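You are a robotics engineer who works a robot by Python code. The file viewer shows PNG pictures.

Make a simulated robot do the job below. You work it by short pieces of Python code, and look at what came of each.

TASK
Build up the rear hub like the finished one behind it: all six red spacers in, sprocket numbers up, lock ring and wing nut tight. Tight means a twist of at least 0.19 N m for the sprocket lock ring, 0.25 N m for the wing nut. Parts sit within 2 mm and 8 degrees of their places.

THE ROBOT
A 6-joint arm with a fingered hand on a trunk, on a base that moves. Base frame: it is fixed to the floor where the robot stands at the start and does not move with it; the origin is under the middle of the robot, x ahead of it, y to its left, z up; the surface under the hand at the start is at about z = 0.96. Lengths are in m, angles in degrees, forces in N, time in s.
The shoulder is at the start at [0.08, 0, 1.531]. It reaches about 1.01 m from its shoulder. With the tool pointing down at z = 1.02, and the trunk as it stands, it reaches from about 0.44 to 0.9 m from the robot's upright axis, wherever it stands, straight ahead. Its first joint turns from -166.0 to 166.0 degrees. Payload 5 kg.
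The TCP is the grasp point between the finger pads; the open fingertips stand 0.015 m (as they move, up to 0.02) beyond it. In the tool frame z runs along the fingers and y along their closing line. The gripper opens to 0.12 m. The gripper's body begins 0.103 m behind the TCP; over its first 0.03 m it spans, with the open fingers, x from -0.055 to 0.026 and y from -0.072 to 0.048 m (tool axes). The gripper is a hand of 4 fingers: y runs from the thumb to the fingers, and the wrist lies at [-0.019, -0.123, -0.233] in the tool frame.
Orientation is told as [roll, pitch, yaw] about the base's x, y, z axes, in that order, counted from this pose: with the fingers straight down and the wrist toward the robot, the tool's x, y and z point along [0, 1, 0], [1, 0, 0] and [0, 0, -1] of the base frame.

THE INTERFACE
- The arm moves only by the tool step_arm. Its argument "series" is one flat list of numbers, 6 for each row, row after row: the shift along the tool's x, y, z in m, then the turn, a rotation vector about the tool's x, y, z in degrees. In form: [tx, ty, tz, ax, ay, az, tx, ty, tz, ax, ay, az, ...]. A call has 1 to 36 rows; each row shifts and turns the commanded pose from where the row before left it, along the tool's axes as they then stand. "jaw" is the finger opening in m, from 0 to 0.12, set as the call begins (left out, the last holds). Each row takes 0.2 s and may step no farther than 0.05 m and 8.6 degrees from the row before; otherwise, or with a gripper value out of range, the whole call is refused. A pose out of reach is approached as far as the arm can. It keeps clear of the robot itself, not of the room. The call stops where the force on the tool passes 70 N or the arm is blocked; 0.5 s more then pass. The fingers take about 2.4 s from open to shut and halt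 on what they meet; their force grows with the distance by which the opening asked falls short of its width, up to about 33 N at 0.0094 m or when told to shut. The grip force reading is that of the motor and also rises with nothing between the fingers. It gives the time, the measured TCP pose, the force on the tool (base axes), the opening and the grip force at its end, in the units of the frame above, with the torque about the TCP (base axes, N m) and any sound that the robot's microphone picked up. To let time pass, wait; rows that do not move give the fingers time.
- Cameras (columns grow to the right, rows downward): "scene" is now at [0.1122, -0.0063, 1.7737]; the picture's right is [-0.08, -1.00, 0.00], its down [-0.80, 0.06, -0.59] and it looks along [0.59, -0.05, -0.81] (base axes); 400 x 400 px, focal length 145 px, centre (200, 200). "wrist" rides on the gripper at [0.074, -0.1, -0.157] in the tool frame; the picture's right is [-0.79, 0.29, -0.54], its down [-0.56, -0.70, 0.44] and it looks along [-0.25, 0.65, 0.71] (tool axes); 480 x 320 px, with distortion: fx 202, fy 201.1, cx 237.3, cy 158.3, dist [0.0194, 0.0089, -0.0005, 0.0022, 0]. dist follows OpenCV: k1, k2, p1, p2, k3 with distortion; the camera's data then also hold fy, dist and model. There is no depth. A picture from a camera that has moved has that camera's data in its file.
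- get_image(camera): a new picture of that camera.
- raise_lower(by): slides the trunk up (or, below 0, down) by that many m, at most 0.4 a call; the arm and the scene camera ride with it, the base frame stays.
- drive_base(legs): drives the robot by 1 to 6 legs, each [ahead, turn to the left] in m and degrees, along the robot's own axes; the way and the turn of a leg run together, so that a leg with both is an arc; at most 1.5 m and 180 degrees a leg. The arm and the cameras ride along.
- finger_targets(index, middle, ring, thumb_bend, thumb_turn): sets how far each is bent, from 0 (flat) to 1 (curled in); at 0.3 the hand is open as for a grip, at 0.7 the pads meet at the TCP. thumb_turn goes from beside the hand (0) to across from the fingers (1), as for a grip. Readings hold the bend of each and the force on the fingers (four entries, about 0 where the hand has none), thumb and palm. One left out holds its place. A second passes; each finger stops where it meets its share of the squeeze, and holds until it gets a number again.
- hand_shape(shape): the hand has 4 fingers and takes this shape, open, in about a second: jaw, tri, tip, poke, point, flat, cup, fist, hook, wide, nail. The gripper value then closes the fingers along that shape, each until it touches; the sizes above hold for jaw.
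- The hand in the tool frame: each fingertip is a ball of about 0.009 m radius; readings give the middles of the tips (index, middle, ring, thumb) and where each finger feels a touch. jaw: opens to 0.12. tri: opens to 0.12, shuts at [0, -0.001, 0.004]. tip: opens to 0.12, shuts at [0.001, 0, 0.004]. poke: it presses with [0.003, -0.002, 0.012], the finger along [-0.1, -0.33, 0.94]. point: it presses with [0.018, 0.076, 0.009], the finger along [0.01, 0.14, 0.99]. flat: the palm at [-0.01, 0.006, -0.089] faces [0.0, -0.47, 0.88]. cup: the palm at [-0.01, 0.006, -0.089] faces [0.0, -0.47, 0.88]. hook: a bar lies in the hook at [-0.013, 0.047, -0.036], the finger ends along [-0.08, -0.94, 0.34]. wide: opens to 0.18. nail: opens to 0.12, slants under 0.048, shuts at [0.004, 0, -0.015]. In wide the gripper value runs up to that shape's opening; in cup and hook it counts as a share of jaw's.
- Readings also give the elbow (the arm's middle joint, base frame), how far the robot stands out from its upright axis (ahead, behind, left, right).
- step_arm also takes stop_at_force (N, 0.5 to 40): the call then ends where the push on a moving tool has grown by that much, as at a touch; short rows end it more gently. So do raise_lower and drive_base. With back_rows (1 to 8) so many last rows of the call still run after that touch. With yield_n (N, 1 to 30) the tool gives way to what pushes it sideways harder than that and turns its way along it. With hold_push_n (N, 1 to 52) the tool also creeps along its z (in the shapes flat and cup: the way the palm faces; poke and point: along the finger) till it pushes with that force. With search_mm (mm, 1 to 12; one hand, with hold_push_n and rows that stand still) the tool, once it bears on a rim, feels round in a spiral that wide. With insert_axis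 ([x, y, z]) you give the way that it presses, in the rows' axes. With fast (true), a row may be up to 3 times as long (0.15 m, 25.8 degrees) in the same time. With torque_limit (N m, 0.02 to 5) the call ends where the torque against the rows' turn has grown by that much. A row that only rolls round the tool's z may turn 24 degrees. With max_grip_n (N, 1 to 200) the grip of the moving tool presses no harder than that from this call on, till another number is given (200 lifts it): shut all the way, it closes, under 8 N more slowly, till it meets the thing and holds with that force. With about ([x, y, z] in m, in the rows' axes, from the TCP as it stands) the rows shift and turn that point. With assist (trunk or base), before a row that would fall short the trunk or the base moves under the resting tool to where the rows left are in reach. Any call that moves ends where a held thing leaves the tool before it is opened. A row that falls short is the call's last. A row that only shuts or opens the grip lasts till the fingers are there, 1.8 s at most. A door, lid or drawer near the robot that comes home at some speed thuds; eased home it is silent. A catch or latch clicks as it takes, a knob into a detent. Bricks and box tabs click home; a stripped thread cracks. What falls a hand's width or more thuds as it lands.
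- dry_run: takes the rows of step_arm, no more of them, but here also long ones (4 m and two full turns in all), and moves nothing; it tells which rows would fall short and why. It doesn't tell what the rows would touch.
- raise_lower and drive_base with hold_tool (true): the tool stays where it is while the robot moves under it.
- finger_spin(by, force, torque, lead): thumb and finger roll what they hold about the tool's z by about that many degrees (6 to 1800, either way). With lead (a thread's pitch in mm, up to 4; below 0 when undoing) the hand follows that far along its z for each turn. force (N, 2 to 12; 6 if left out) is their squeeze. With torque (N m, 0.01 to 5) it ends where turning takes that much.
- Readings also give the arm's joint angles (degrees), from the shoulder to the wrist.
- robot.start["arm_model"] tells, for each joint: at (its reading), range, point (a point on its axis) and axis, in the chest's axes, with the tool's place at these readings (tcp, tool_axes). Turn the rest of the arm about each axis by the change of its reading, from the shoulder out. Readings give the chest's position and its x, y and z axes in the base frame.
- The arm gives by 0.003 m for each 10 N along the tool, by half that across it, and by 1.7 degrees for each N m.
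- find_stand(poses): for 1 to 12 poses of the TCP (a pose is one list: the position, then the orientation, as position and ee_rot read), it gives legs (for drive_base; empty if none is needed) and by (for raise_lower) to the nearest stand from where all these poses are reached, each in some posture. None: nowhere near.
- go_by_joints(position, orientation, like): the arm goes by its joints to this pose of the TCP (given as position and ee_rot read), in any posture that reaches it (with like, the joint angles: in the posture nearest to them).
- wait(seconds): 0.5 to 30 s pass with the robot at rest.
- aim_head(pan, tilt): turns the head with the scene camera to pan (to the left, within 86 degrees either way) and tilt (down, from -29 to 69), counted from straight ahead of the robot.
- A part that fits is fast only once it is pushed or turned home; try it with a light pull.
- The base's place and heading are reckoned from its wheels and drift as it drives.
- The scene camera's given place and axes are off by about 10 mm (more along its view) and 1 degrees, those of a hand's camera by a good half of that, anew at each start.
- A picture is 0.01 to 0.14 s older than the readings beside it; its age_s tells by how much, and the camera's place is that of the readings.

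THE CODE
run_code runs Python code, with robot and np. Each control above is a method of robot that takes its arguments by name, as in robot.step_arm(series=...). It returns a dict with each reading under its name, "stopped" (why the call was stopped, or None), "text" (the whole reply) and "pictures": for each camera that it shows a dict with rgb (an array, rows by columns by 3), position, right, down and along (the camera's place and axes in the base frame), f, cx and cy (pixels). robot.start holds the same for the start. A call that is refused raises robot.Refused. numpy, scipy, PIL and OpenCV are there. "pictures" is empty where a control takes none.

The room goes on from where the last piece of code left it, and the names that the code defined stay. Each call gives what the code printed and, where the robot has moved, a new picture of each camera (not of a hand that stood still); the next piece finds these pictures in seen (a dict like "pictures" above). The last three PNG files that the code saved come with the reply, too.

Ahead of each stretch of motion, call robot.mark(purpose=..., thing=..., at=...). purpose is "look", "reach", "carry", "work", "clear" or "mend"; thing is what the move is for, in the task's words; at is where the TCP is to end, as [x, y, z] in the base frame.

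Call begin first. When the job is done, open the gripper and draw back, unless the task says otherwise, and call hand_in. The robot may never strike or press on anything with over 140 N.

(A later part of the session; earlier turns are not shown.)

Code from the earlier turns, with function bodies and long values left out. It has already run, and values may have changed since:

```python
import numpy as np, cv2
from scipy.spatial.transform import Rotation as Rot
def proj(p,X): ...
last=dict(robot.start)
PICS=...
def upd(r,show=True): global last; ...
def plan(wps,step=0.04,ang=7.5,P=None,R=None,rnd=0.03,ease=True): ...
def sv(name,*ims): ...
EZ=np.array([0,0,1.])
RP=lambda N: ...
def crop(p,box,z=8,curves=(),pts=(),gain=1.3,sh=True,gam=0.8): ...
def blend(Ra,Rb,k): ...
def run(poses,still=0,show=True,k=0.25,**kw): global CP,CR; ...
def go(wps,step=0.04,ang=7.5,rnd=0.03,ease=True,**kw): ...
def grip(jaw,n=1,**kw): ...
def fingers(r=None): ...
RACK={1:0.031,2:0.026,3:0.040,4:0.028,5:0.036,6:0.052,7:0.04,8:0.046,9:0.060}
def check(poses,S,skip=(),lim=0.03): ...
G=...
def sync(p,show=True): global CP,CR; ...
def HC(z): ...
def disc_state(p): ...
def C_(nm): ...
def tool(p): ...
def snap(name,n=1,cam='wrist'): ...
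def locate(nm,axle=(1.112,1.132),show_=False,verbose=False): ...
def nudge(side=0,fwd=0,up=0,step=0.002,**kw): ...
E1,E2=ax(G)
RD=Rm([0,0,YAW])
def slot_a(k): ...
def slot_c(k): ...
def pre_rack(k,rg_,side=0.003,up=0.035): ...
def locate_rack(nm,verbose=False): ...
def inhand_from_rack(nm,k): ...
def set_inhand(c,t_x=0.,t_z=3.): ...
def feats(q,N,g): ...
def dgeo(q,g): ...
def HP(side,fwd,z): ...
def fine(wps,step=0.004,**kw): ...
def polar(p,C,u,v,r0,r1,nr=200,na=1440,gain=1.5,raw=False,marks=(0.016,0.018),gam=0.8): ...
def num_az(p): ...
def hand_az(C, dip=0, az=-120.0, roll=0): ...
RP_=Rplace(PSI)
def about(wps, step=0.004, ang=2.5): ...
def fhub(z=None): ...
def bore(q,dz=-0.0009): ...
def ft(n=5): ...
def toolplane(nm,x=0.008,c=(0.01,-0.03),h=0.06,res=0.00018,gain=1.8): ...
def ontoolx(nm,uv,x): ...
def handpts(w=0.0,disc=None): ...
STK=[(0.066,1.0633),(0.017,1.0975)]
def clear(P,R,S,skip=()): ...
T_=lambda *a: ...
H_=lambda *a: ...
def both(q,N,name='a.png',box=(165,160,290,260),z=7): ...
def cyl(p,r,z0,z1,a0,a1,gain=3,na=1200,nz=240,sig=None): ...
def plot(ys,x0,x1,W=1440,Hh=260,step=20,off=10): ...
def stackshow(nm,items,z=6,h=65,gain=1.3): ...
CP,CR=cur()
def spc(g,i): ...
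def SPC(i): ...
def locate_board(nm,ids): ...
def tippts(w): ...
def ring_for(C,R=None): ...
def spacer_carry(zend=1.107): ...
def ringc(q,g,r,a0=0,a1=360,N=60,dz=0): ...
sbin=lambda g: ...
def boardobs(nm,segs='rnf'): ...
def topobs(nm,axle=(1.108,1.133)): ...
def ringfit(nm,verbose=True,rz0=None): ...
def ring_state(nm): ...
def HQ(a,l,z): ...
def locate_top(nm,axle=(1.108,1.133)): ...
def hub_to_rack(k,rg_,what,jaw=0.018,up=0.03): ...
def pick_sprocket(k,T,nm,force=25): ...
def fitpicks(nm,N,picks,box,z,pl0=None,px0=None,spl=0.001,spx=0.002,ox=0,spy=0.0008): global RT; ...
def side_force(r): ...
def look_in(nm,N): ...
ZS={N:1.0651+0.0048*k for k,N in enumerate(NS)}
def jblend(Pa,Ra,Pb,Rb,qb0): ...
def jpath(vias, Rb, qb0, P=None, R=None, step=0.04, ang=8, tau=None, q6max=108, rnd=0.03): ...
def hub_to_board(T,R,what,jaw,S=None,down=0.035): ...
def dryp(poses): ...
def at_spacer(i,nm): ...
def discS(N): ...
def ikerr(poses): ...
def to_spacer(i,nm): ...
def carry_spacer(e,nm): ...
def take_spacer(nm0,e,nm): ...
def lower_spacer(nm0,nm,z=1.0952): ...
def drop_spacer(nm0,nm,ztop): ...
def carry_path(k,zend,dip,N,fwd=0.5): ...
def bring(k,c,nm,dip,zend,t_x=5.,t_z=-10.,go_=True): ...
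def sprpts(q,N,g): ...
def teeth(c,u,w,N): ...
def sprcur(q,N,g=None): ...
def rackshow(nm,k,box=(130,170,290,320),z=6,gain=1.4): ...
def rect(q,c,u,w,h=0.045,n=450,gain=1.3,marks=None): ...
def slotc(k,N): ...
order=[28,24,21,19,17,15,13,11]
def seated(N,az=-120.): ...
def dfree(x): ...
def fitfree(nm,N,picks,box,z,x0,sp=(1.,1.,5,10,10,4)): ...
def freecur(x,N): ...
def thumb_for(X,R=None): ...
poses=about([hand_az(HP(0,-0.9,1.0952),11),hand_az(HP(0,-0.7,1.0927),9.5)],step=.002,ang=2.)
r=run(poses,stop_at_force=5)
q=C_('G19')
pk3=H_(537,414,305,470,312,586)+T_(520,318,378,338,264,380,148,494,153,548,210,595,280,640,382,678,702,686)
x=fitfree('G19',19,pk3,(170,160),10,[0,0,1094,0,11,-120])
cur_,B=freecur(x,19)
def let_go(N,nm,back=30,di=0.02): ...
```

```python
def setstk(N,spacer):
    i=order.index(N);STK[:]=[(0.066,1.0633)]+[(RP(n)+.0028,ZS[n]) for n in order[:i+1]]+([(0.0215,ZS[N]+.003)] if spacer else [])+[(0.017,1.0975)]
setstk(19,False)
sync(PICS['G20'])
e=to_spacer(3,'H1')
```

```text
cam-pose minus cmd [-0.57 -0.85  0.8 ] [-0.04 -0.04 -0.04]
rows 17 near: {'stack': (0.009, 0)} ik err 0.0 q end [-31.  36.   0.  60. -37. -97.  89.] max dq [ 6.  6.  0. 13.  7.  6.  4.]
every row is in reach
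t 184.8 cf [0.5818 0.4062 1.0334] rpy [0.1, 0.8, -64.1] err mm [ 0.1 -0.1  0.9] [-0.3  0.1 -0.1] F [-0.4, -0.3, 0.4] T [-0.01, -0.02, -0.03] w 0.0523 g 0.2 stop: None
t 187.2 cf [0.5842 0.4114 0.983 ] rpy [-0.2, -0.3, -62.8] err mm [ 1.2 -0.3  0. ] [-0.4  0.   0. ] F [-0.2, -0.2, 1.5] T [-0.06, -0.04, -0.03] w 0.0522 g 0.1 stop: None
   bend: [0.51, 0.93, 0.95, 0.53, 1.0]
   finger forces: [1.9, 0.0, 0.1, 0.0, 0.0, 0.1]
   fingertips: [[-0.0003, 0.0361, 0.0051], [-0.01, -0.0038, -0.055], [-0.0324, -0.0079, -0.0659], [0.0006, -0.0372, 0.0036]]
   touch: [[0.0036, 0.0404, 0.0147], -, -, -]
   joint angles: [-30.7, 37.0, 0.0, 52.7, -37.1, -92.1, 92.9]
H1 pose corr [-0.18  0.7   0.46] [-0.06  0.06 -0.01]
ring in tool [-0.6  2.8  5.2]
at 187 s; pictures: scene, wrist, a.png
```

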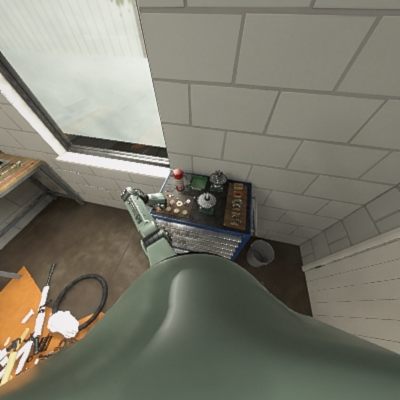

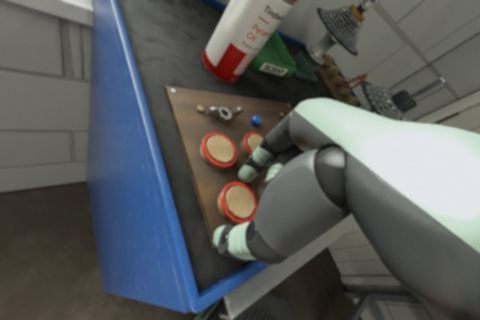

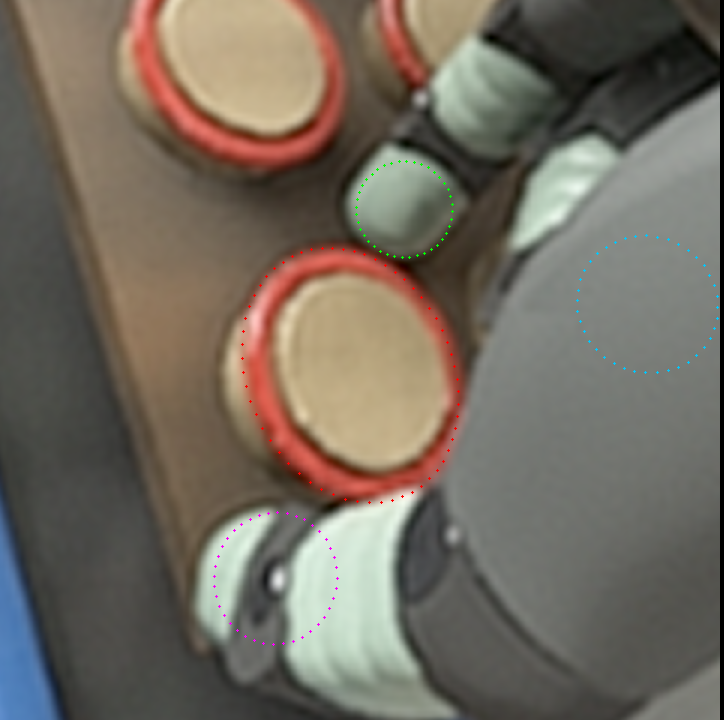

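```python
def spacer_carry(zend=1.107,b=(-1.5,1.0)):
    poses=plan([(CP+EZ*0.016,CR)],0.008,P=CP,R=CR,ease=False)
    P1,_=ring_for(HQ(b[0],b[1],1.158));a=poses[-1][0];d=(P1-a)*[1,1,0];d/=np.linalg.norm(d)
    poses+=plan([(a+EZ*0.09,blend(CR,RD,0.2)),(P1-d*0.07+EZ*0.004,blend(CR,RD,0.85)),(P1,RD)],0.035,8,P=a,R=CR,rnd=0.025)
    n=len(poses)
    poses+=plan([ring_for(HQ(b[0],b[1],zend))],0.017,P=P1,R=RD)
    return poses,n
take_spacer('H1',e,'H2')
```

```text
cam-pose minus cmd [-0.6   1.94  0.16] [-0.21  0.12 -0.06]
t 187.9 cf [0.5843 0.4118 0.9835] rpy [0.1, -0.1, -62.8] err mm [ 1.7 -1.9  0.3] [ 0.3 -0.3  0.1] F [0.3, -0.1, 4.2] T [-0.03, -0.03, 0.0] w 0.0392 g 0.0 stop: None
   bend: [0.55, 0.93, 0.95, 0.57, 1.0]
   finger forces: [2.2, 0.0, 0.0, 0.0, 1.9, 0.0]
   fingertips: [[-0.0005, 0.0308, 0.0054], [-0.01, -0.0038, -0.055], [-0.0324, -0.0079, -0.0659], [0.0003, -0.03, 0.0045]]
   touch: [[0.0039, 0.0312, 0.0156], -, -, [0.0044, -0.0326, 0.0136]]
   joint angles: [-30.7, 37.0, 0.0, 52.9, -37.0, -92.1, 92.8]
rows 20 near: {'hub': (0.004, 19), 'stack': (0.004, 19)} ik err 0.0 q end [ 10.  17.   0. 109.  -5. -89.   6.] max dq [5. 3. 0. 8. 5. 3. 8.]
t 192.3 cf [0.6485 0.1032 1.1075] rpy [0.3, 0.1, -18.1] err mm [ 0.7 -1.4 -4.7] [ 0.3  0.  -0.3] F [-0.4, -0.5, -0.4] T [-0.01, -0.01, -0.03] w 0.0391 g 4.5 stop: None
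   bend: [0.57, 1.0, 1.0, 0.57, 1.0]
   finger forces: [4.2, 0.1, 0.0, 0.0, 4.2, 0.1]
   fingertips: [[-0.0005, 0.028, 0.0047], [-0.0111, -0.0033, -0.0662], [-0.0333, -0.0063, -0.0752], [0.0006, -0.0281, 0.0032]]
   touch: [[-0.0013, 0.0206, 0.0041], -, -, [-0.0011, -0.0206, 0.0034]]
   joint angles: [10.5, 16.7, 0.0, 108.2, -4.3, -88.2, 6.4]
H2 pose corr [-0.37 -0.86 -0.22] [-0.01 -0.06  0.05]
cost 16.2 rx=-0.0023(0.0003) ry=0.0023(0.0006) drz=0.0001(0.0007) t_rx=-1.0676(1.4397) t_ry=1.7552(0.8943)
[('H2', 0.2, 0.2), ('H2', -0.15, 0.16), ('H2', -0.22, 0.18), ('H2', 0.38, 0.25), ('H2', -1.0, 0.55), ('H2', 0.65, 0.35)]
ring off axis (along,lateral) mm [ 0.29 -3.01] z 1.1027
{'rx': -0.0023, 'ry': 0.0023, 'rz': 0.0053, 't_rx': -1.0676, 't_ry': 1.7552}
at 192 s; pictures: scene, wrist, a.png
```

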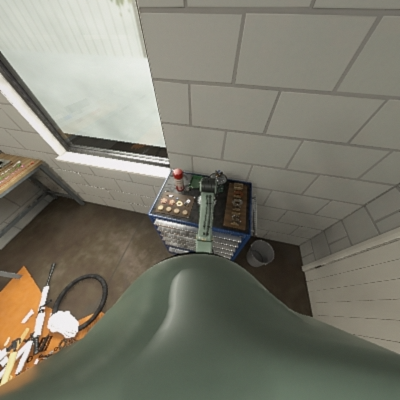

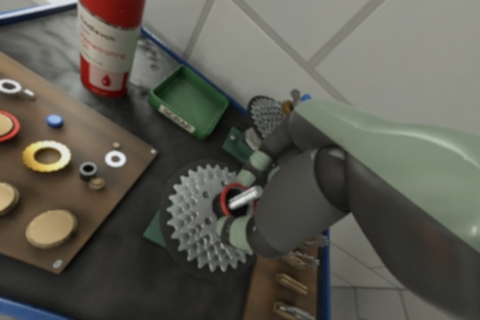

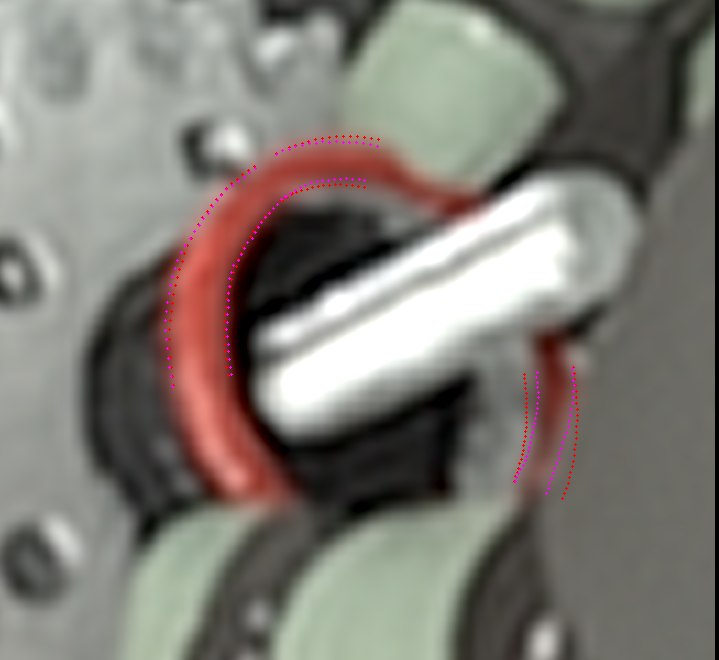

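```python
G['rx']=-0.002
r,e=lower_spacer('H2','H3')
```

```text
cam-pose minus cmd [ 0.78 -1.76 -2.93] [ 0.24  0.02 -0.18]
t 194.0 cf [0.6488 0.1042 1.1014] rpy [-0.2, -0.1, -17.6] err mm [-0.2 -1.3  0.9] [-0.2 -0.   0.2] F [1.3, 0.4, 1.8] T [-0.02, -0.03, 0.01] w 0.0378 g 6.1 stop: stopped in row 4: the force on the tool changed by as much as was asked; the commanded pose now lies on the row's line, as far along as the tool got
   bend: [0.57, 1.0, 1.0, 0.57, 1.0]
   finger forces: [5.7, 0.0, 0.0, 0.1, 4.8, 0.1]
   fingertips: [[-0.0005, 0.028, 0.0053], [-0.0107, -0.0024, -0.0686], [-0.0332, -0.0055, -0.0771], [0.0004, -0.0279, 0.0024]]
   touch: [[-0.0006, 0.0212, 0.0049], -, -, [-0.0023, -0.0193, 0.0032]]
   joint angles: [10.1, 16.2, 0.0, 107.9, -4.6, -87.2, 6.1]
H3 pose corr [-1.03  0.09 -0.68] [0.01 0.05 0.09]
cost 12.2 rx=-0.0029(0.0003) ry=0.0025(0.0006) drz=0.0002(0.0007) t_rx=-1.0819(1.3529) t_ry=4.9356(0.8044)
[('H3', 0.0, 0.11), ('H3', 0.0, 0.2), ('H3', -0.1, 0.14), ('H3', 0.1, 0.24), ('H3', -0.91, 0.37), ('H3', 0.59, 0.35)]
ring off axis (along,lateral) mm [ 0.1  -2.02] z 1.0975
{'rx': -0.0029, 'ry': 0.0025, 'rz': 0.0055, 't_rx': -1.0819, 't_ry': 4.9356}
at 194 s; pictures: scene, wrist, a.png
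```

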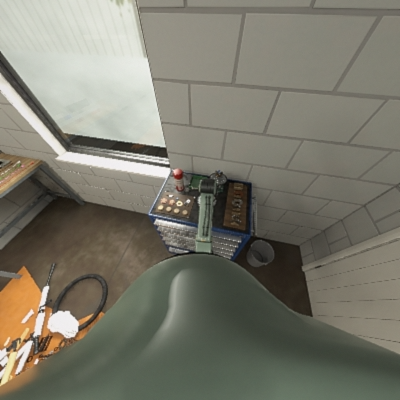

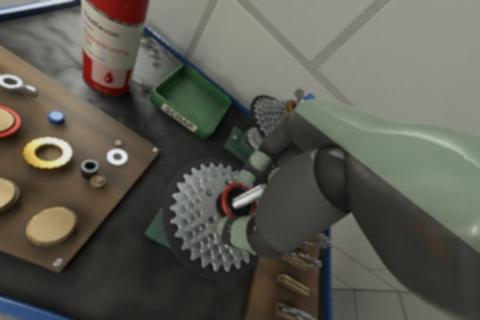

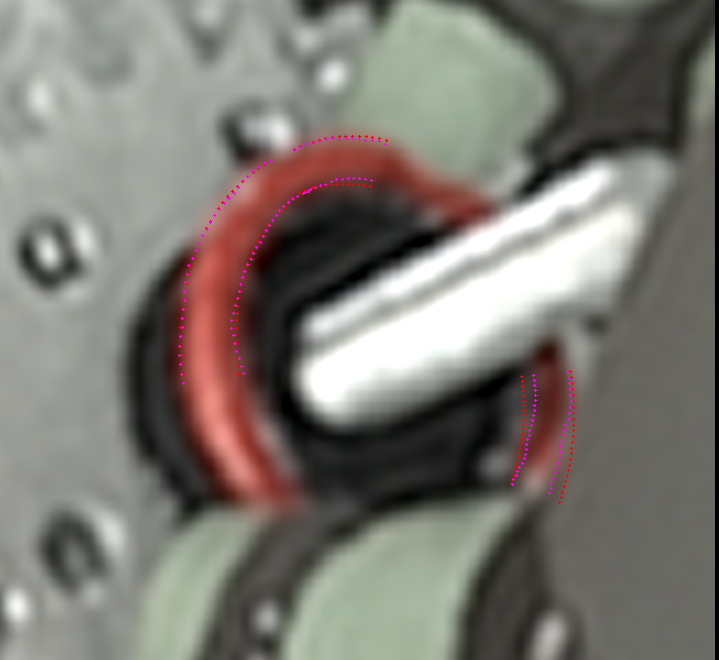

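```python
sync(PICS['H3'])
r=go([ring_for(HQ(-0.2,-1.2,1.0995)),ring_for(HQ(-0.2,0.5,1.0995)),ring_for(HQ(-0.2,0.5,1.0952))],step=.003,rnd=.0005,stop_at_force=3);fingers()
nm='H4';snap(nm,10);locate_top(nm);im=ringfit(nm);e=ring_state(nm);print({k:round(float(G[k]),4) for k in('rx','ry','rz','t_rx','t_ry')});sv('a.png',im)
```

```text
cam-pose minus cmd [-0.35  0.09  1.57] [0.08 0.03 0.05]
t 195.2 cf [0.6484 0.1058 1.1029] rpy [-0.2, -0.1, -17.6] err mm [-0.  -0.9  2.2] [-0.2 -0.   0.2] F [1.1, -2.5, 0.4] T [0.0, -0.03, 0.02] w 0.0365 g 5.9 stop: stopped in row 4: the force on the tool changed by as much as was asked; the commanded pose now lies on the row's line, as far along as the tool got
   bend: [0.57, 1.0, 1.0, 0.58, 1.0]
   finger forces: [5.3, 0.7, 0.0, 0.0, 4.6, 0.0]
   fingertips: [[-0.0005, 0.028, 0.0053], [-0.0111, -0.0028, -0.0683], [-0.0332, -0.0055, -0.0771], [0.0004, -0.0279, 0.0024]]
   touch: [[-0.0006, 0.0219, 0.0045], [-0.0078, 0.0036, -0.0359], -, [-0.0017, -0.02, 0.0029]]
   joint angles: [9.9, 16.2, 0.0, 107.9, -4.7, -87.3, 6.3]
H4 pose corr [0.04 0.32 0.8 ] [ 0.05 -0.01  0.08]
cost 14.0 rx=-0.0031(0.0003) ry=0.0028(0.0006) drz=0.0003(0.0007) t_rx=-0.8603(1.3905) t_ry=1.7666(0.8527)
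[('H4', -0.1, 0.14), ('H4', 0.1, 0.07), ('H4', -0.3, 0.2), ('H4', 0.2, 0.13), ('H4', -1.21, 0.58), ('H4', 0.44, 0.33)]
ring off axis (along,lateral) mm [ 0.07 -0.76] z 1.0975
{'rx': -0.0031, 'ry': 0.0028, 'rz': 0.0058, 't_rx': -0.8603, 't_ry': 1.7666}
at 195 s; pictures: scene, wrist, a.png
```

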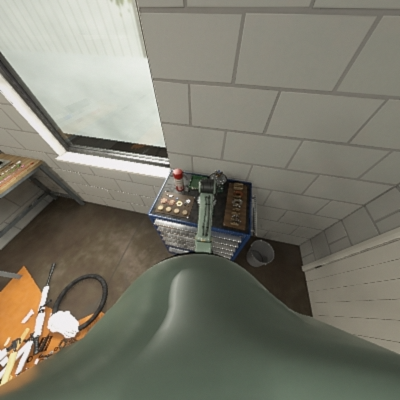

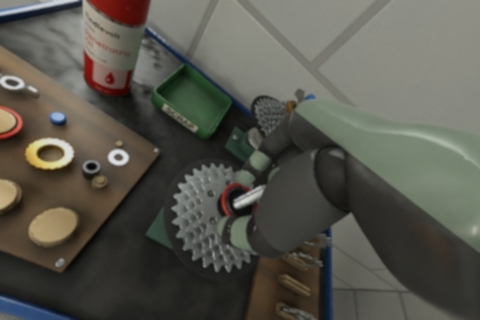

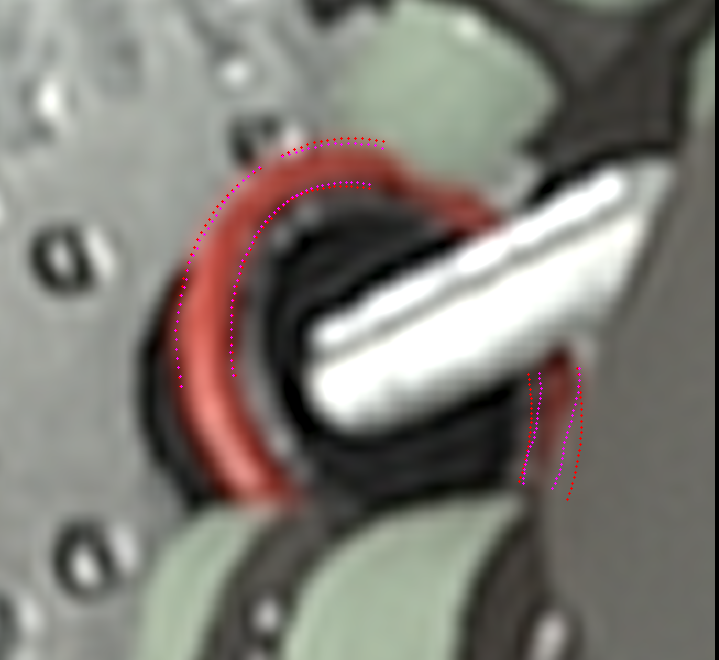

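```python
drop_spacer('H4','H5',ZS[19]+0.003)
```

```text
cam-pose minus cmd [-0.29 -0.1   0.35] [0.13 0.05 0.01]
t 196.1 P [0.6496, -0.097, 1.103] rpy [-0.2, 0.0, -17.6] F [-0.1, -0.7, 0.4] T [0.01, -0.01, 0.02] w 0.0564 g 0.5 stop: None
H5 pose corr [-0.03  0.33  0.87] [ 0.05 -0.    0.08]
at 196 s; pictures: scene, wrist, a.png
```

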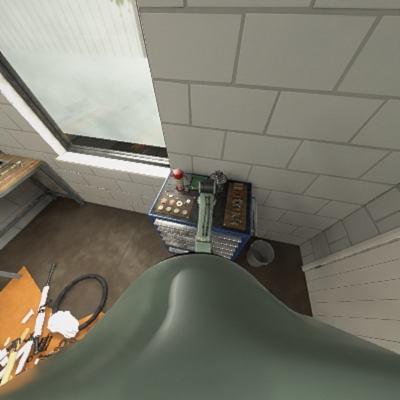

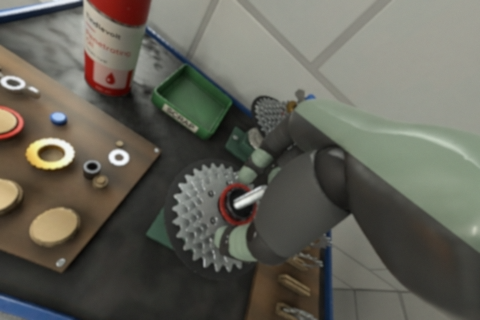

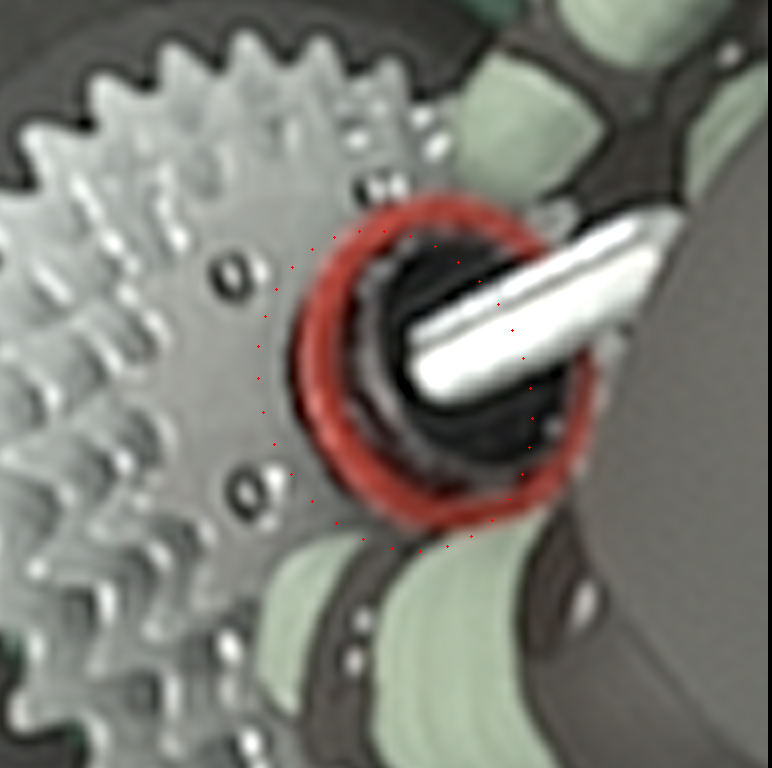

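```python
q=C_('H5');box=(208,172,268,232)
def rfree(x):
    c=HQ(x[0],x[1],x[2]/1000);Rt=Rot.from_rotvec(np.radians(x[4])*E1-np.radians(x[3])*E2).as_matrix();return c,Rt@E1,Rt@E2,Rt@EZ   # x3: +along side up, x4: +lateral side up
def rsil(p,x,r,kind,N=72,a0=0,a1=360):
    c,u,w,up=rfree(x);t=np.radians(np.linspace(a0,a1,N));d=np.cos(t)[:,None]*u+np.sin(t)[:,None]*w
    T=c+r*d+up*.0015;B=c+r*d-up*.0015;f=((p['position']-T)*d).sum(1)>0
    return np.where((f==(kind=='out'))[:,None],B,T)
import cv2
def ringfree(nm,x0,mask=None):
    q=C_(nm);im=q['rgb'].astype(np.float32);red=np.clip((im[...,0]-0.5*(im[...,1]+im[...,2]))/(im.sum(2)/3+40),0,0.7)
    from scipy.ndimage import map_coordinates
    def score(x):
        o=proj(q,rsil(q,x,0.0217,'out'));i=proj(q,rsil(q,x,0.018,'in'));m=(o+i)/2;d=o-i;d/=np.linalg.norm(d,axis=1)[:,None]
        f=lambda uv:map_coordinates(red,[uv[:,1],uv[:,0]],order=1)
        return -(f(o-d*.7)-f(o+d*.9)+f(i+d*.7)-f(i-d*.9)).mean()
    from scipy.optimize import minimize
    best=None;rng=np.random.default_rng(0)
    for k in range(12):
        o=minimize(lambda x:score(x)+0.002*(x[0]**2+x[1]**2),np.array(x0)+rng.normal(size=5)*[1,1,2,8,8],method='Nelder-Mead',options=dict(maxiter=900,xatol=.02,fatol=1e-5))
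        if best is None or o.fun<best.fun: best=o
    print(best.x.round(1),round(best.fun,3));return best.x
xr=ringfree('H5',[0,0,1094,0,-10])
c,u,w,up=rfree(xr);print([(a,round(float((c+0.018*(np.cos(np.radians(a))*u+np.sin(np.radians(a))*w)-up*.0015)[2]),4)) for a in range(0,360,30)])
sv('a.png',crop(q,box,16,[rsil(q,xr,.0217,'out'),rsil(q,xr,.018,'in'),fhub()[::4]],gain=1.3));fingers()
```

```text
[   0.5   -1.  1094.     7.8    3.4] -0.456
[(0, 1.095), (30, 1.0952), (60, 1.0947), (90, 1.0936), (120, 1.0923), (150, 1.091), (180, 1.0901), (210, 1.0899), (240, 1.0904), (270, 1.0915), (300, 1.0929), (330, 1.0941)]
   shape: fingers
   bend: [0.53, 1.0, 1.0, 0.51, 1.0]
   finger forces: [0.0, 1.1, 0.1, 0.0, 0.0, 0.0]
   fingertips: [[0.0001, 0.0343, 0.0053], [-0.01, -0.0031, -0.069], [-0.0332, -0.0055, -0.0771], [-0.0017, -0.0385, 0.0027]]
   touch: [-, [-0.0071, 0.003, -0.0361], -, -]
   joint angles: [9.9, 16.2, 0.0, 107.9, -4.7, -87.4, 6.3]
at 196 s; pictures: a.png
```

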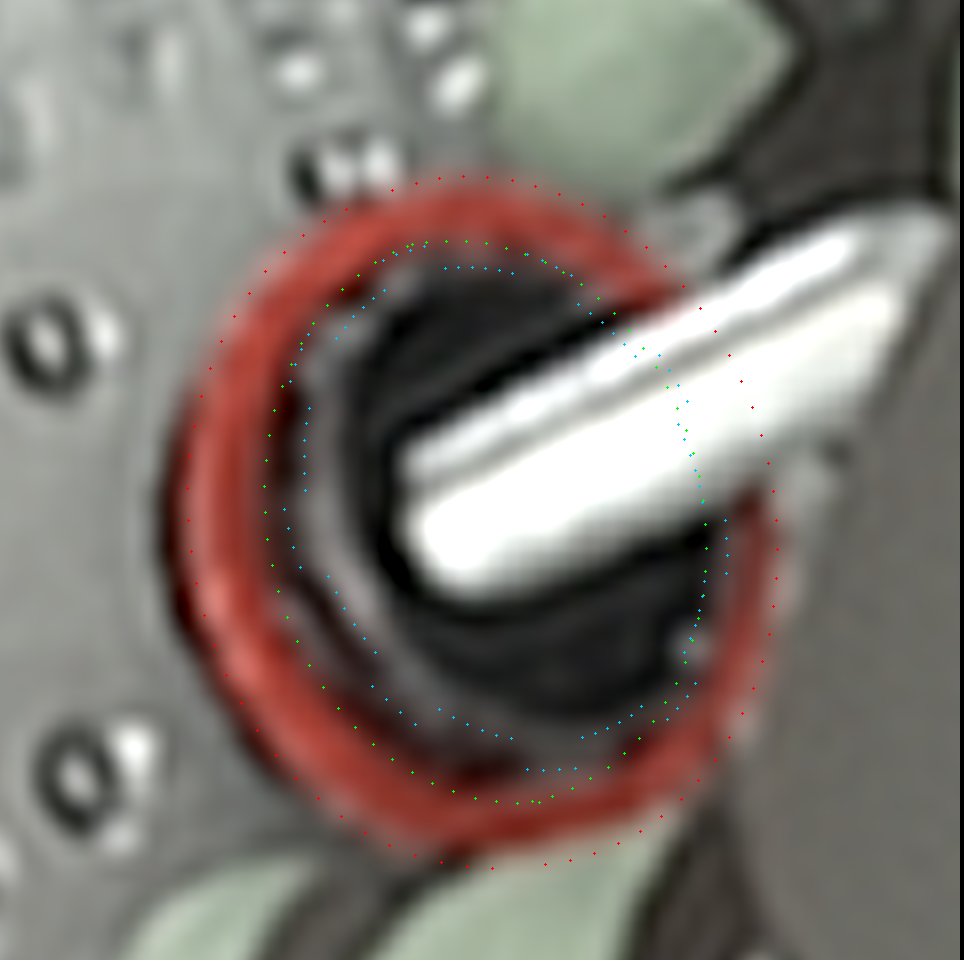

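```python
sync(PICS['H5'])
P0=np.r_[ring_for(HQ(0.3,-2.5,1.1))[0][:2],CP[2]]
robot.mark(purpose='mend',thing='red spacer',at=list(P0+EZ*0.003))
r=go([(P0+EZ*0.011,RD)],step=0.008)
r=grip(0.034);fingers()
r=go([(P0+EZ*0.003,RD)],step=0.004,stop_at_force=3);fingers()
snap('H6',8);locate_top('H6');sv('a.png',stackshow('H6',[(0.0215,ZS[19]+.003)],z=8,h=48))
```

```text
cam-pose minus cmd [-0.16  0.53  0.25] [-0.    0.01  0.02]
t 197.0 cf [0.6482 0.1042 1.1149] rpy [0.3, 0.0, -17.9] err mm [-0.1  0.3  0.4] [ 0.3 -0.1 -0.1] F [0.2, -0.6, 0.3] T [0.0, 0.0, 0.03] w 0.0583 g 0.0 stop: None
t 198.7 cf [0.6482 0.1042 1.1149] rpy [0.2, 0.0, -17.9] err mm [-0.1  0.3  0.3] [ 0.1 -0.  -0.1] F [0.1, 0.1, 0.7] T [0.02, 0.0, -0.07] w 0.0346 g 0.0 stop: None
   bend: [0.58, 0.93, 0.95, 0.58, 1.0]
   finger forces: [0.1, 0.1, 0.0, 0.1, 0.0, 0.1]
   fingertips: [[0.0011, 0.026, 0.0045], [-0.0114, -0.0045, -0.0562], [-0.0332, -0.008, -0.0657], [0.0001, -0.0268, 0.003]]
   joint angles: [10.3, 17.0, 0.0, 108.9, -4.4, -89.1, 6.3]
t 200.2 cf [0.6483 0.104  1.1084] rpy [0.3, 0.0, -17.9] err mm [-0.1  0.1  1.9] [ 0.3 -0.1 -0.1] F [-0.2, -1.0, 2.0] T [0.05, 0.02, 0.01] w 0.035 g 0.1 stop: stopped in row 4: the force on the tool changed by as much as was asked; the commanded pose now lies on the row's line, as far along as the tool got
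   bend: [0.58, 0.93, 0.95, 0.58, 1.0]
   finger forces: [0.0, 1.9, 0.0, 0.0, 0.0, 0.0]
   fingertips: [[0.0011, 0.026, 0.0045], [-0.0114, -0.0045, -0.0562], [-0.0332, -0.008, -0.0657], [0.0001, -0.0268, 0.003]]
   touch: [-, [-0.0067, 0.0017, -0.0304], -, -]
   joint angles: [10.3, 16.6, 0.0, 108.4, -4.4, -88.2, 6.4]
H6 pose corr [-0.74 -0.11  0.82] [ 0.01 -0.01  0.12]
at 200 s; pictures: scene, wrist, a.png
```

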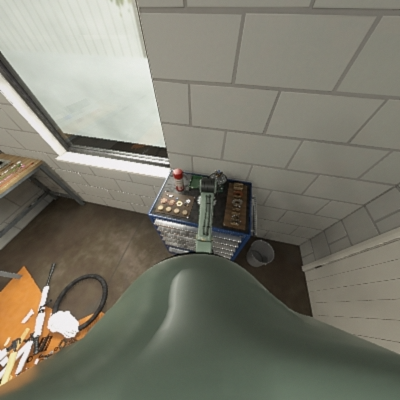

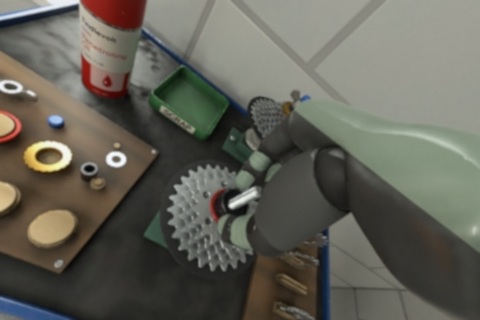

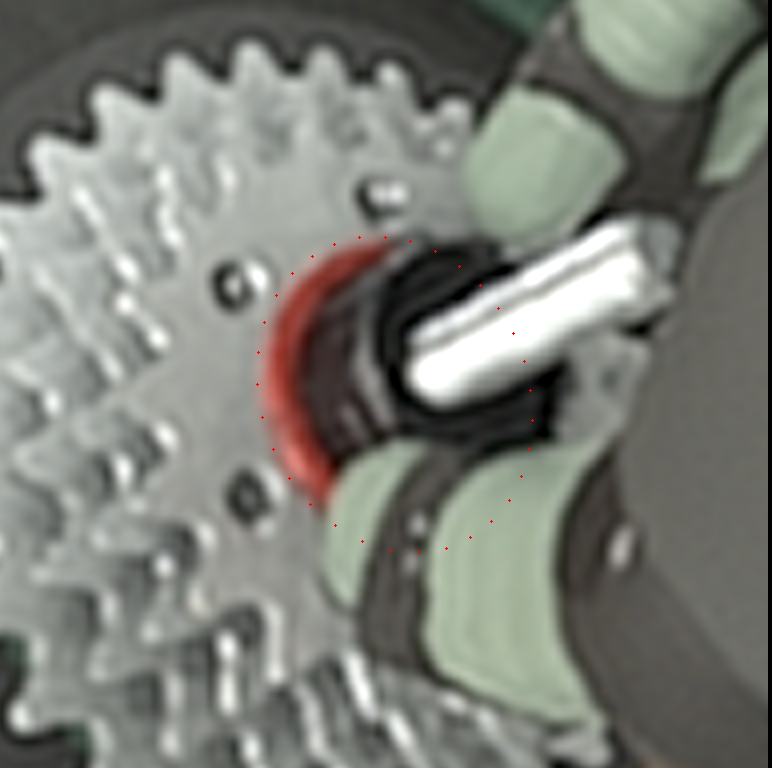

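```python
setstk(19,True)
sync(PICS['H6'])
robot.mark(purpose='clear',thing='red spacer',at=list(np.r_[CP[:2],1.158]))
T=hub_to_rack(5,0.028,'17 tooth sprocket')
snap('H7',8);locate_rack('H7');sv('a.png',rackshow('H7',5));print(RACK)
P,R=tool(PICS['H7']);print((R.T@(slot_c(5)-P)*1000).round(1))
```

```text
cam-pose minus cmd [-0.19 -0.93  0.92] [ 0.04  0.02 -0.05]
t 201.1 cf [0.6501 0.1056 1.1574] rpy [0.2, 0.0, -17.9] err mm [ 2.5  1.9 -0.6] [-0.1  0.   0.1] F [0.4, -0.6, -0.6] T [0.04, 0.01, 0.01] w 0.0351 g 0.0 stop: None
rows 8 near: {'hub': (0.019, 0), 's5': (0.015, 7)} ik err 0.0 q end [ 33.  26.   0.  85.   9. -76. -14.] max dq [5. 2. 0. 6. 3. 5. 3.]
t 203.1 cf [ 0.7278 -0.0961  1.066 ] rpy [-0.2, 0.3, -17.8] err mm [1.8 0.4 0.5] [-0.1  0.3  0. ] F [-0.6, 0.9, -0.8] T [0.01, 0.0, 0.03] w 0.0149 g 0.0 stop: None
   bend: [0.63, 0.93, 0.95, 0.65, 1.0]
   finger forces: [0.0, 0.0, 0.0, 0.0, 0.1, 0.1]
   fingertips: [[0.0014, 0.0178, 0.006], [-0.0115, -0.0046, -0.0563], [-0.0332, -0.008, -0.0657], [-0.0005, -0.0189, 0.0037]]
   joint angles: [32.7, 26.6, 0.0, 84.9, 9.1, -75.8, -14.3]
H7 pose corr [-0.92 -0.19 -0.7 ] [ 0.02  0.04 -0.03]
{1: np.float64(0.03354181308912523), 2: 0.026, 4: np.float64(0.029533992327263395), 5: np.float64(0.03755791381362397), 7: 0.04}
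[ 0.3  0.4 61.5]
at 203 s; pictures: scene, wrist, a.png
```

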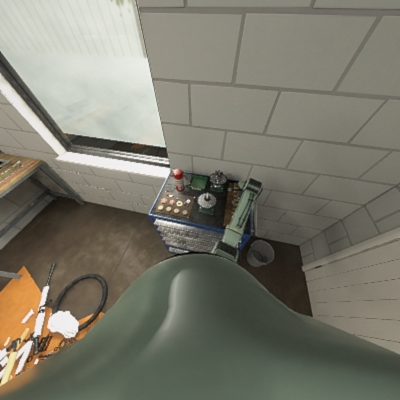

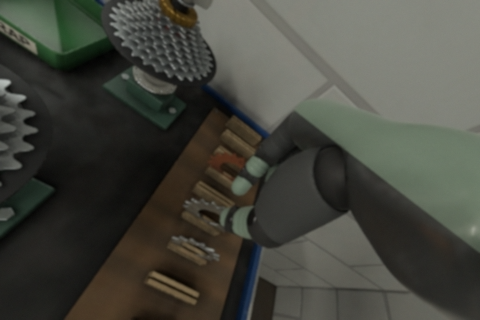

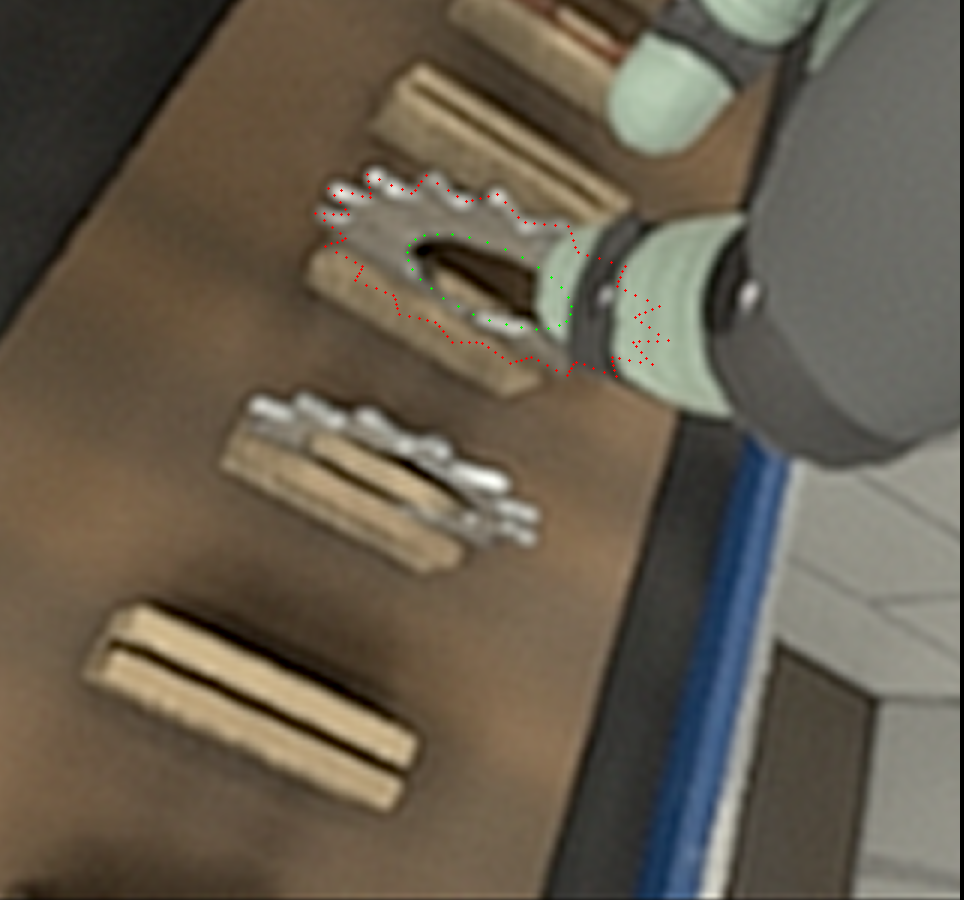

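```python
sync(PICS['H7'])
c=pick_sprocket(5,T-E1*0.002,'H8');sv('b.png',rackshow('H8',5,box=(150,140,310,290)))
if c is not None and last['gripper_force']>20 and abs(c[2]-0.032)<0.0025:
    sync(PICS['H8'])
    bring(5,c,'H9',13,1.111,7.,-12.)
```

```text
cam-pose minus cmd [-0.71 -0.21 -0.61] [-0.05  0.12 -0.05]
t 204.7 cf [ 0.7248 -0.0968  1.0357] rpy [-0.2, -0.3, -17.8] err mm [ 0.6 -0.   0.2] [-0.3 -0.2  0. ] F [0.1, 0.5, 0.5] T [-0.03, -0.01, -0.01] w 0.0149 g 0.1 stop: None
t 205.8 cf [ 0.7252 -0.0968  1.0355] rpy [-0.2, -0.3, -17.9] err mm [ 0.8 -0.1 -0. ] [-0.2 -0.2 -0.1] F [1.3, 0.4, 0.1] T [-0.03, 0.0, -0.09] w 0.0001 g 24.9 stop: None
   bend: [0.69, 0.95, 0.97, 0.7, 1.0]
   finger forces: [20.9, 0.1, 0.0, 0.0, 19.8, 0.0]
   fingertips: [[0.0031, 0.0052, 0.005], [-0.0118, -0.0049, -0.0587], [-0.0333, -0.0076, -0.0686], [-0.0007, -0.0093, 0.0027]]
   touch: [[0.0031, -0.0004, 0.0054], -, -, [-0.0004, -0.0021, 0.0027]]
   joint angles: [32.8, 25.0, 0.0, 82.2, 9.6, -71.0, -15.1]
H8 pose corr [-1.23  0.2  -1.16] [0.   0.05 0.01]
disc centre in tool mm [ 0.72  0.9  31.12]  by reading [-0.14  0.88 32.05]
cam-pose minus cmd [ 0.55 -0.91 -0.95] [-0.11 -0.19 -0.14]
rows 22 near: {'table': (0.025, 0), 'hub': (0.018, 17), 's4': (0.024, 0)} ik err 0.0 q end [  32.   19.    0.  104.   45. -111.  135.] max dq [1. 2. 0. 3. 2. 6. 9.]
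rows 4 near: {'hub': (0.005, 3), 'stack': (0.009, 3)} ik err 0.0 q end [  30.   19.    0.  100.   37. -110.  133.] max dq [1. 0. 0. 1. 3. 0. 1.]
max q6 111.16467780015411
t 211.8 cf [0.6348 0.0803 1.1229] rpy [-30.7, 67.0, -171.5] err mm [-1.   2.3  1.8] [ 0.2 -0.2  0.4] F [0.3, 0.1, -0.5] T [-0.03, 0.0, -0.02] w 0.0001 g 25.0 stop: None
   bend: [0.69, 1.0, 1.0, 0.7, 1.0]
   finger forces: [25.3, 0.0, 0.0, 0.0, 25.0, 0.0]
   fingertips: [[0.0031, 0.0052, 0.005], [-0.0119, -0.0029, -0.0703], [-0.0334, -0.0046, -0.0773], [0.0002, -0.0076, 0.0029]]
   touch: [[0.0019, 0.0001, 0.0039], -, -, [0.0008, -0.0023, 0.0036]]
   joint angles: [29.8, 19.1, 0.0, 100.4, 37.2, -110.7, 132.8]
H9 pose corr [ 1.22 -1.47 -1.08] [-0.08 -0.02  0.  ]
disc centre off axis (side,fwd) mm [-2.63  2.65] z 1.1131 normal [ -0.4 -12.5]
number at -119.64268813227062
at 212 s; pictures: scene, wrist, b.png, a.png
```

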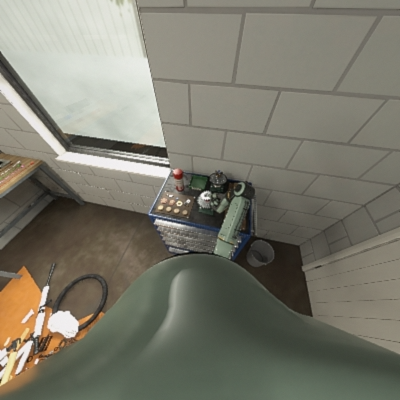

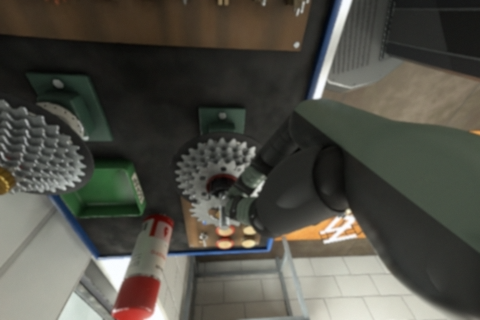

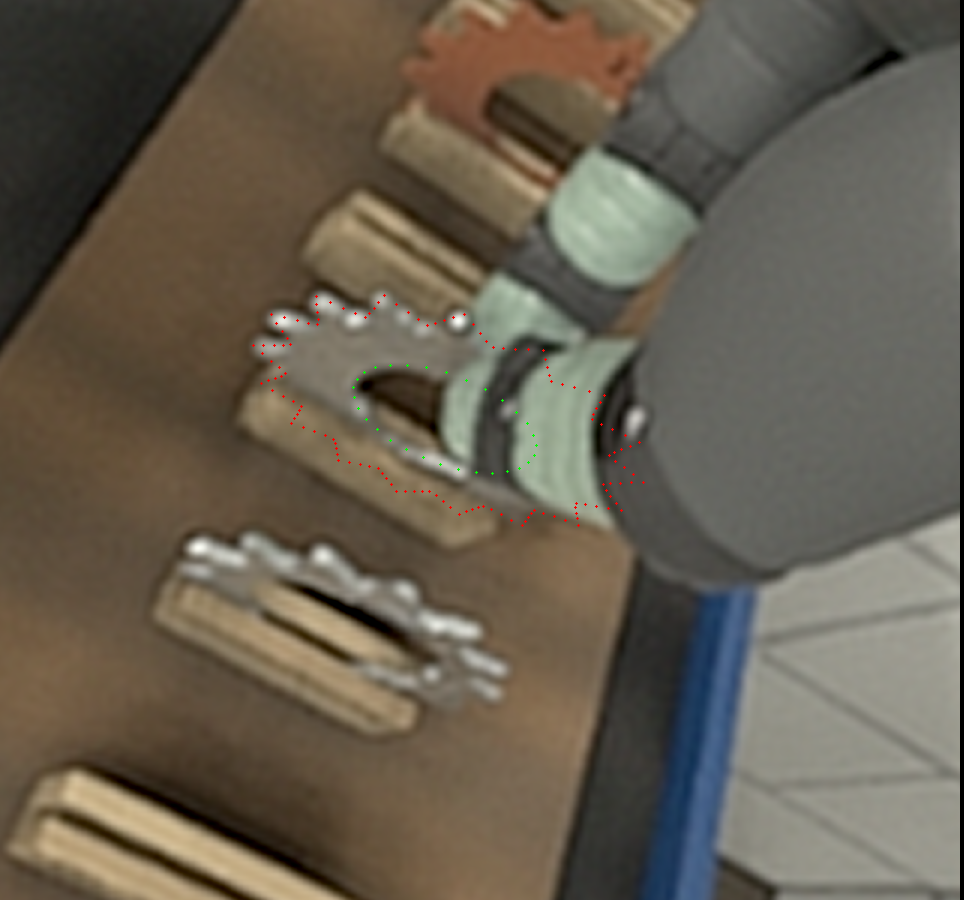

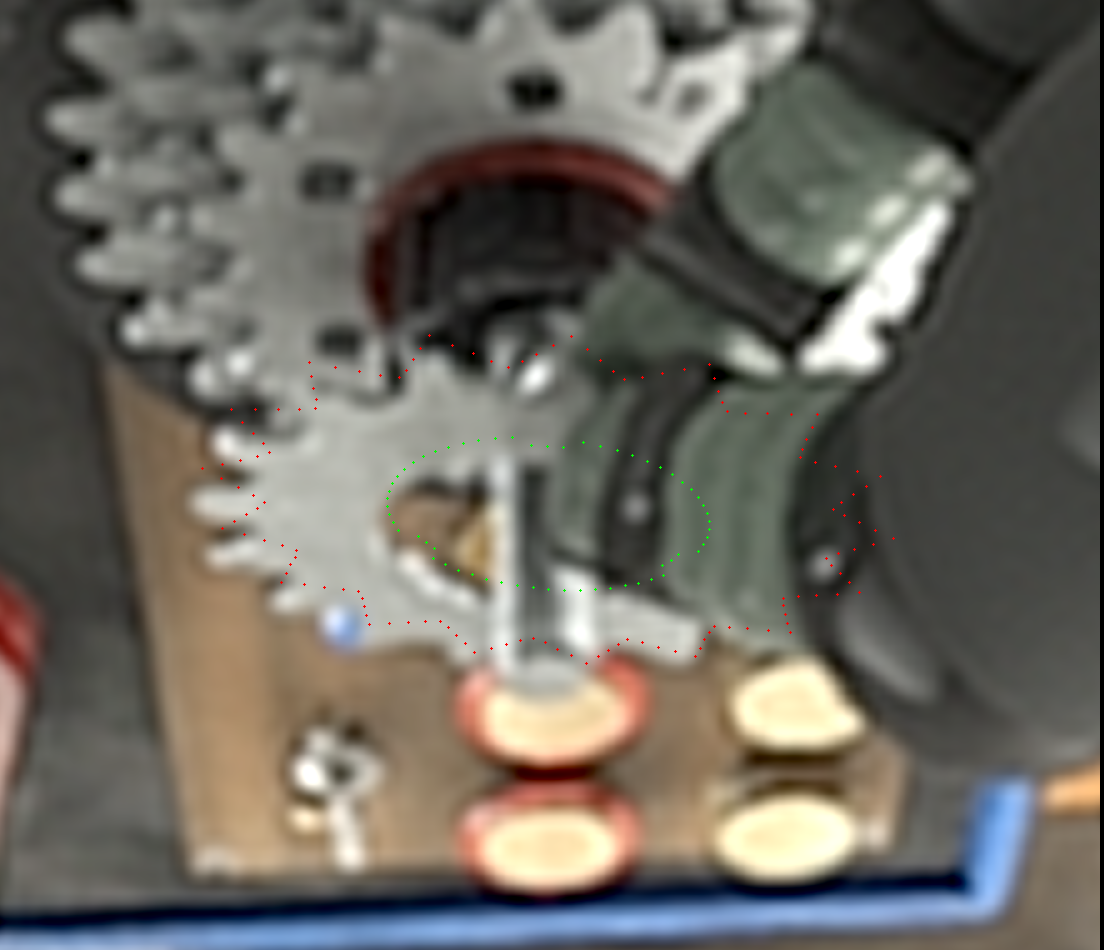

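```python
fitpicks('H9',17,T_(422,352,298,392,213,440,190,502,205,557,270,603,362,643,465,666,692,660,566,338),(170,160),10,pl0=c[2]-0.003+0.0007,spl=0.0008)
disc_state(PICS['H9']);print(num_az(PICS['H9']))
q=C_('H9');sv('a.png',crop(q,(180,180,260,235),14,sprcur(q,17),gain=1.0))
```

```text
{'px': -0.0002, 'pl': 0.0288, 'py': 0.0023, 't_x': 9.1158, 't_z': -15.5693, 't_y': 1.826} tip 3.07 cost 2.7 res [-0.2 -0.1 -0.  -0.9  0.7 -0.2 -0.2 -0.4  0.6  0.3 -0.   0.9 -0.4  0.3  0.3 -0.1 -0.4 -0.8 -0.1  0.9 -0.   0.1 -0.3  0.3  0.5]
disc centre off axis (side,fwd) mm [-2.36  3.77] z 1.1146 normal [  3.2 -10.5]
-119.7754414863152
at 212 s; pictures: a.png
```

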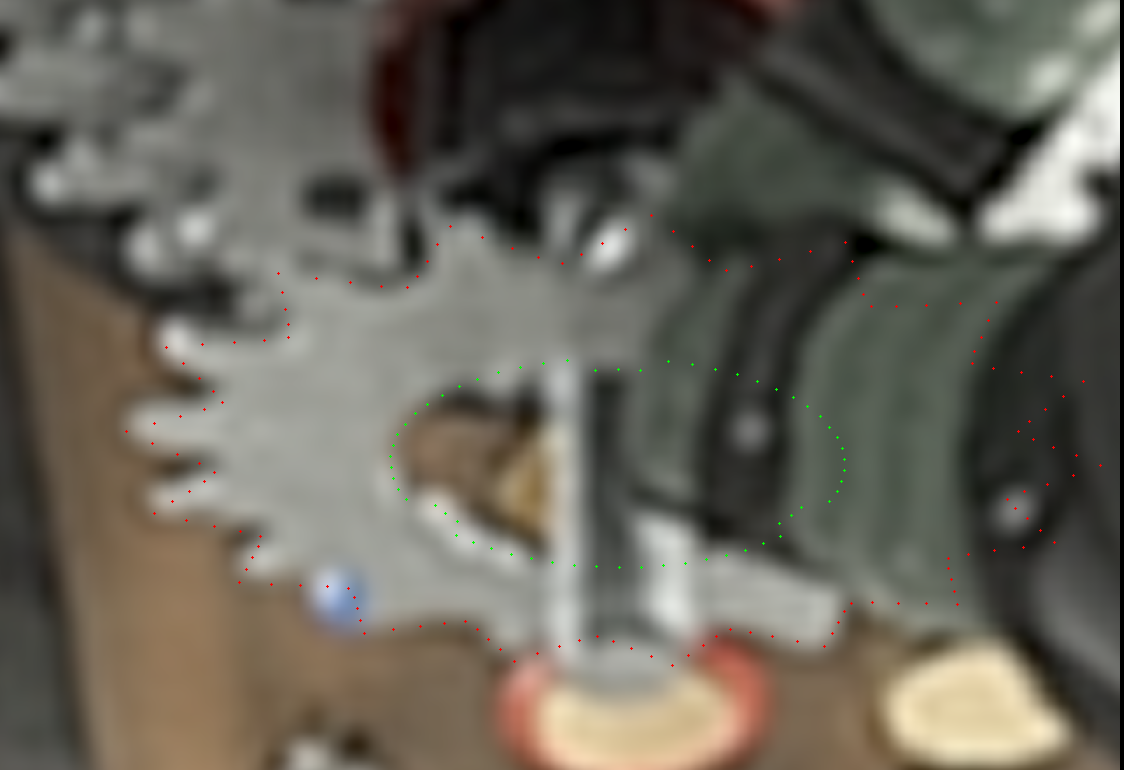

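```python
def step_to(nm0,nm,N,wps,force=4,step=.003,prev=None,box=(180,175,260,235),z=14,ang=2.5):
    sync(PICS[nm0])
    poses=about([hand_az(HP(*w[:3]),w[3]) for w in wps],step=step,ang=ang);check(poses,tippts(0),lim=.01)
    e,mq=ikerr(poses)
    if e>0.5 or mq>114.3: print('NOT RUN',e,mq);return
    r=run(poses,stop_at_force=force);side_force(r);print('finger forces',last['finger forces'],last.get('touch'))
    snap(nm,12);locate(nm);disc_state(PICS[nm]);print('number at',round(num_az(PICS[nm]),1))
    q=C_(nm);sv('a.png',crop(q,box,z,sprcur(q,N),gain=1.1));return r
r=step_to('H9','H10',17,[(-0.2,2.0,1.107,13),(-0.2,2.0,1.1003,13)],step=.004)
```

```text
cam-pose minus cmd [0.14 2.65 1.43] [ 0.2  -0.19  0.25]
rows 5 near: {'hub': (0.001, 4), 'stack': (0.001, 4)} ik err 0.0 q end [  29.   20.    0.   97.   36. -112.  135.] max dq [0. 1. 0. 1. 0. 1. 1.]
t 213.2 cf [0.6368 0.0765 1.1097] rpy [-33.6, 62.8, -175.1] err mm [-0.6 -2.7 -0.2] [-0.3  0.2  0.1] F [1.2, -0.5, -0.4] T [-0.02, 0.04, 0.0] w 0.0001 g 24.7 stop: None
force side,fwd,up [ 1.18  0.55 -0.4 ]
finger forces [25.3, 0.0, 0.0, 0.1, 25.0, 0.0] [[0.0023, 0.0002, 0.0038], None, None, [0.0011, -0.0016, 0.0039]]
H10 pose corr [ 0.27 -0.51  0.11] [-0.03 -0.03  0.01]
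disc centre off axis (side,fwd) mm [0.54 1.58] z 1.0996 normal [ -0.3 -13.2]
number at -120.0
at 213 s; pictures: scene, wrist, a.png
```

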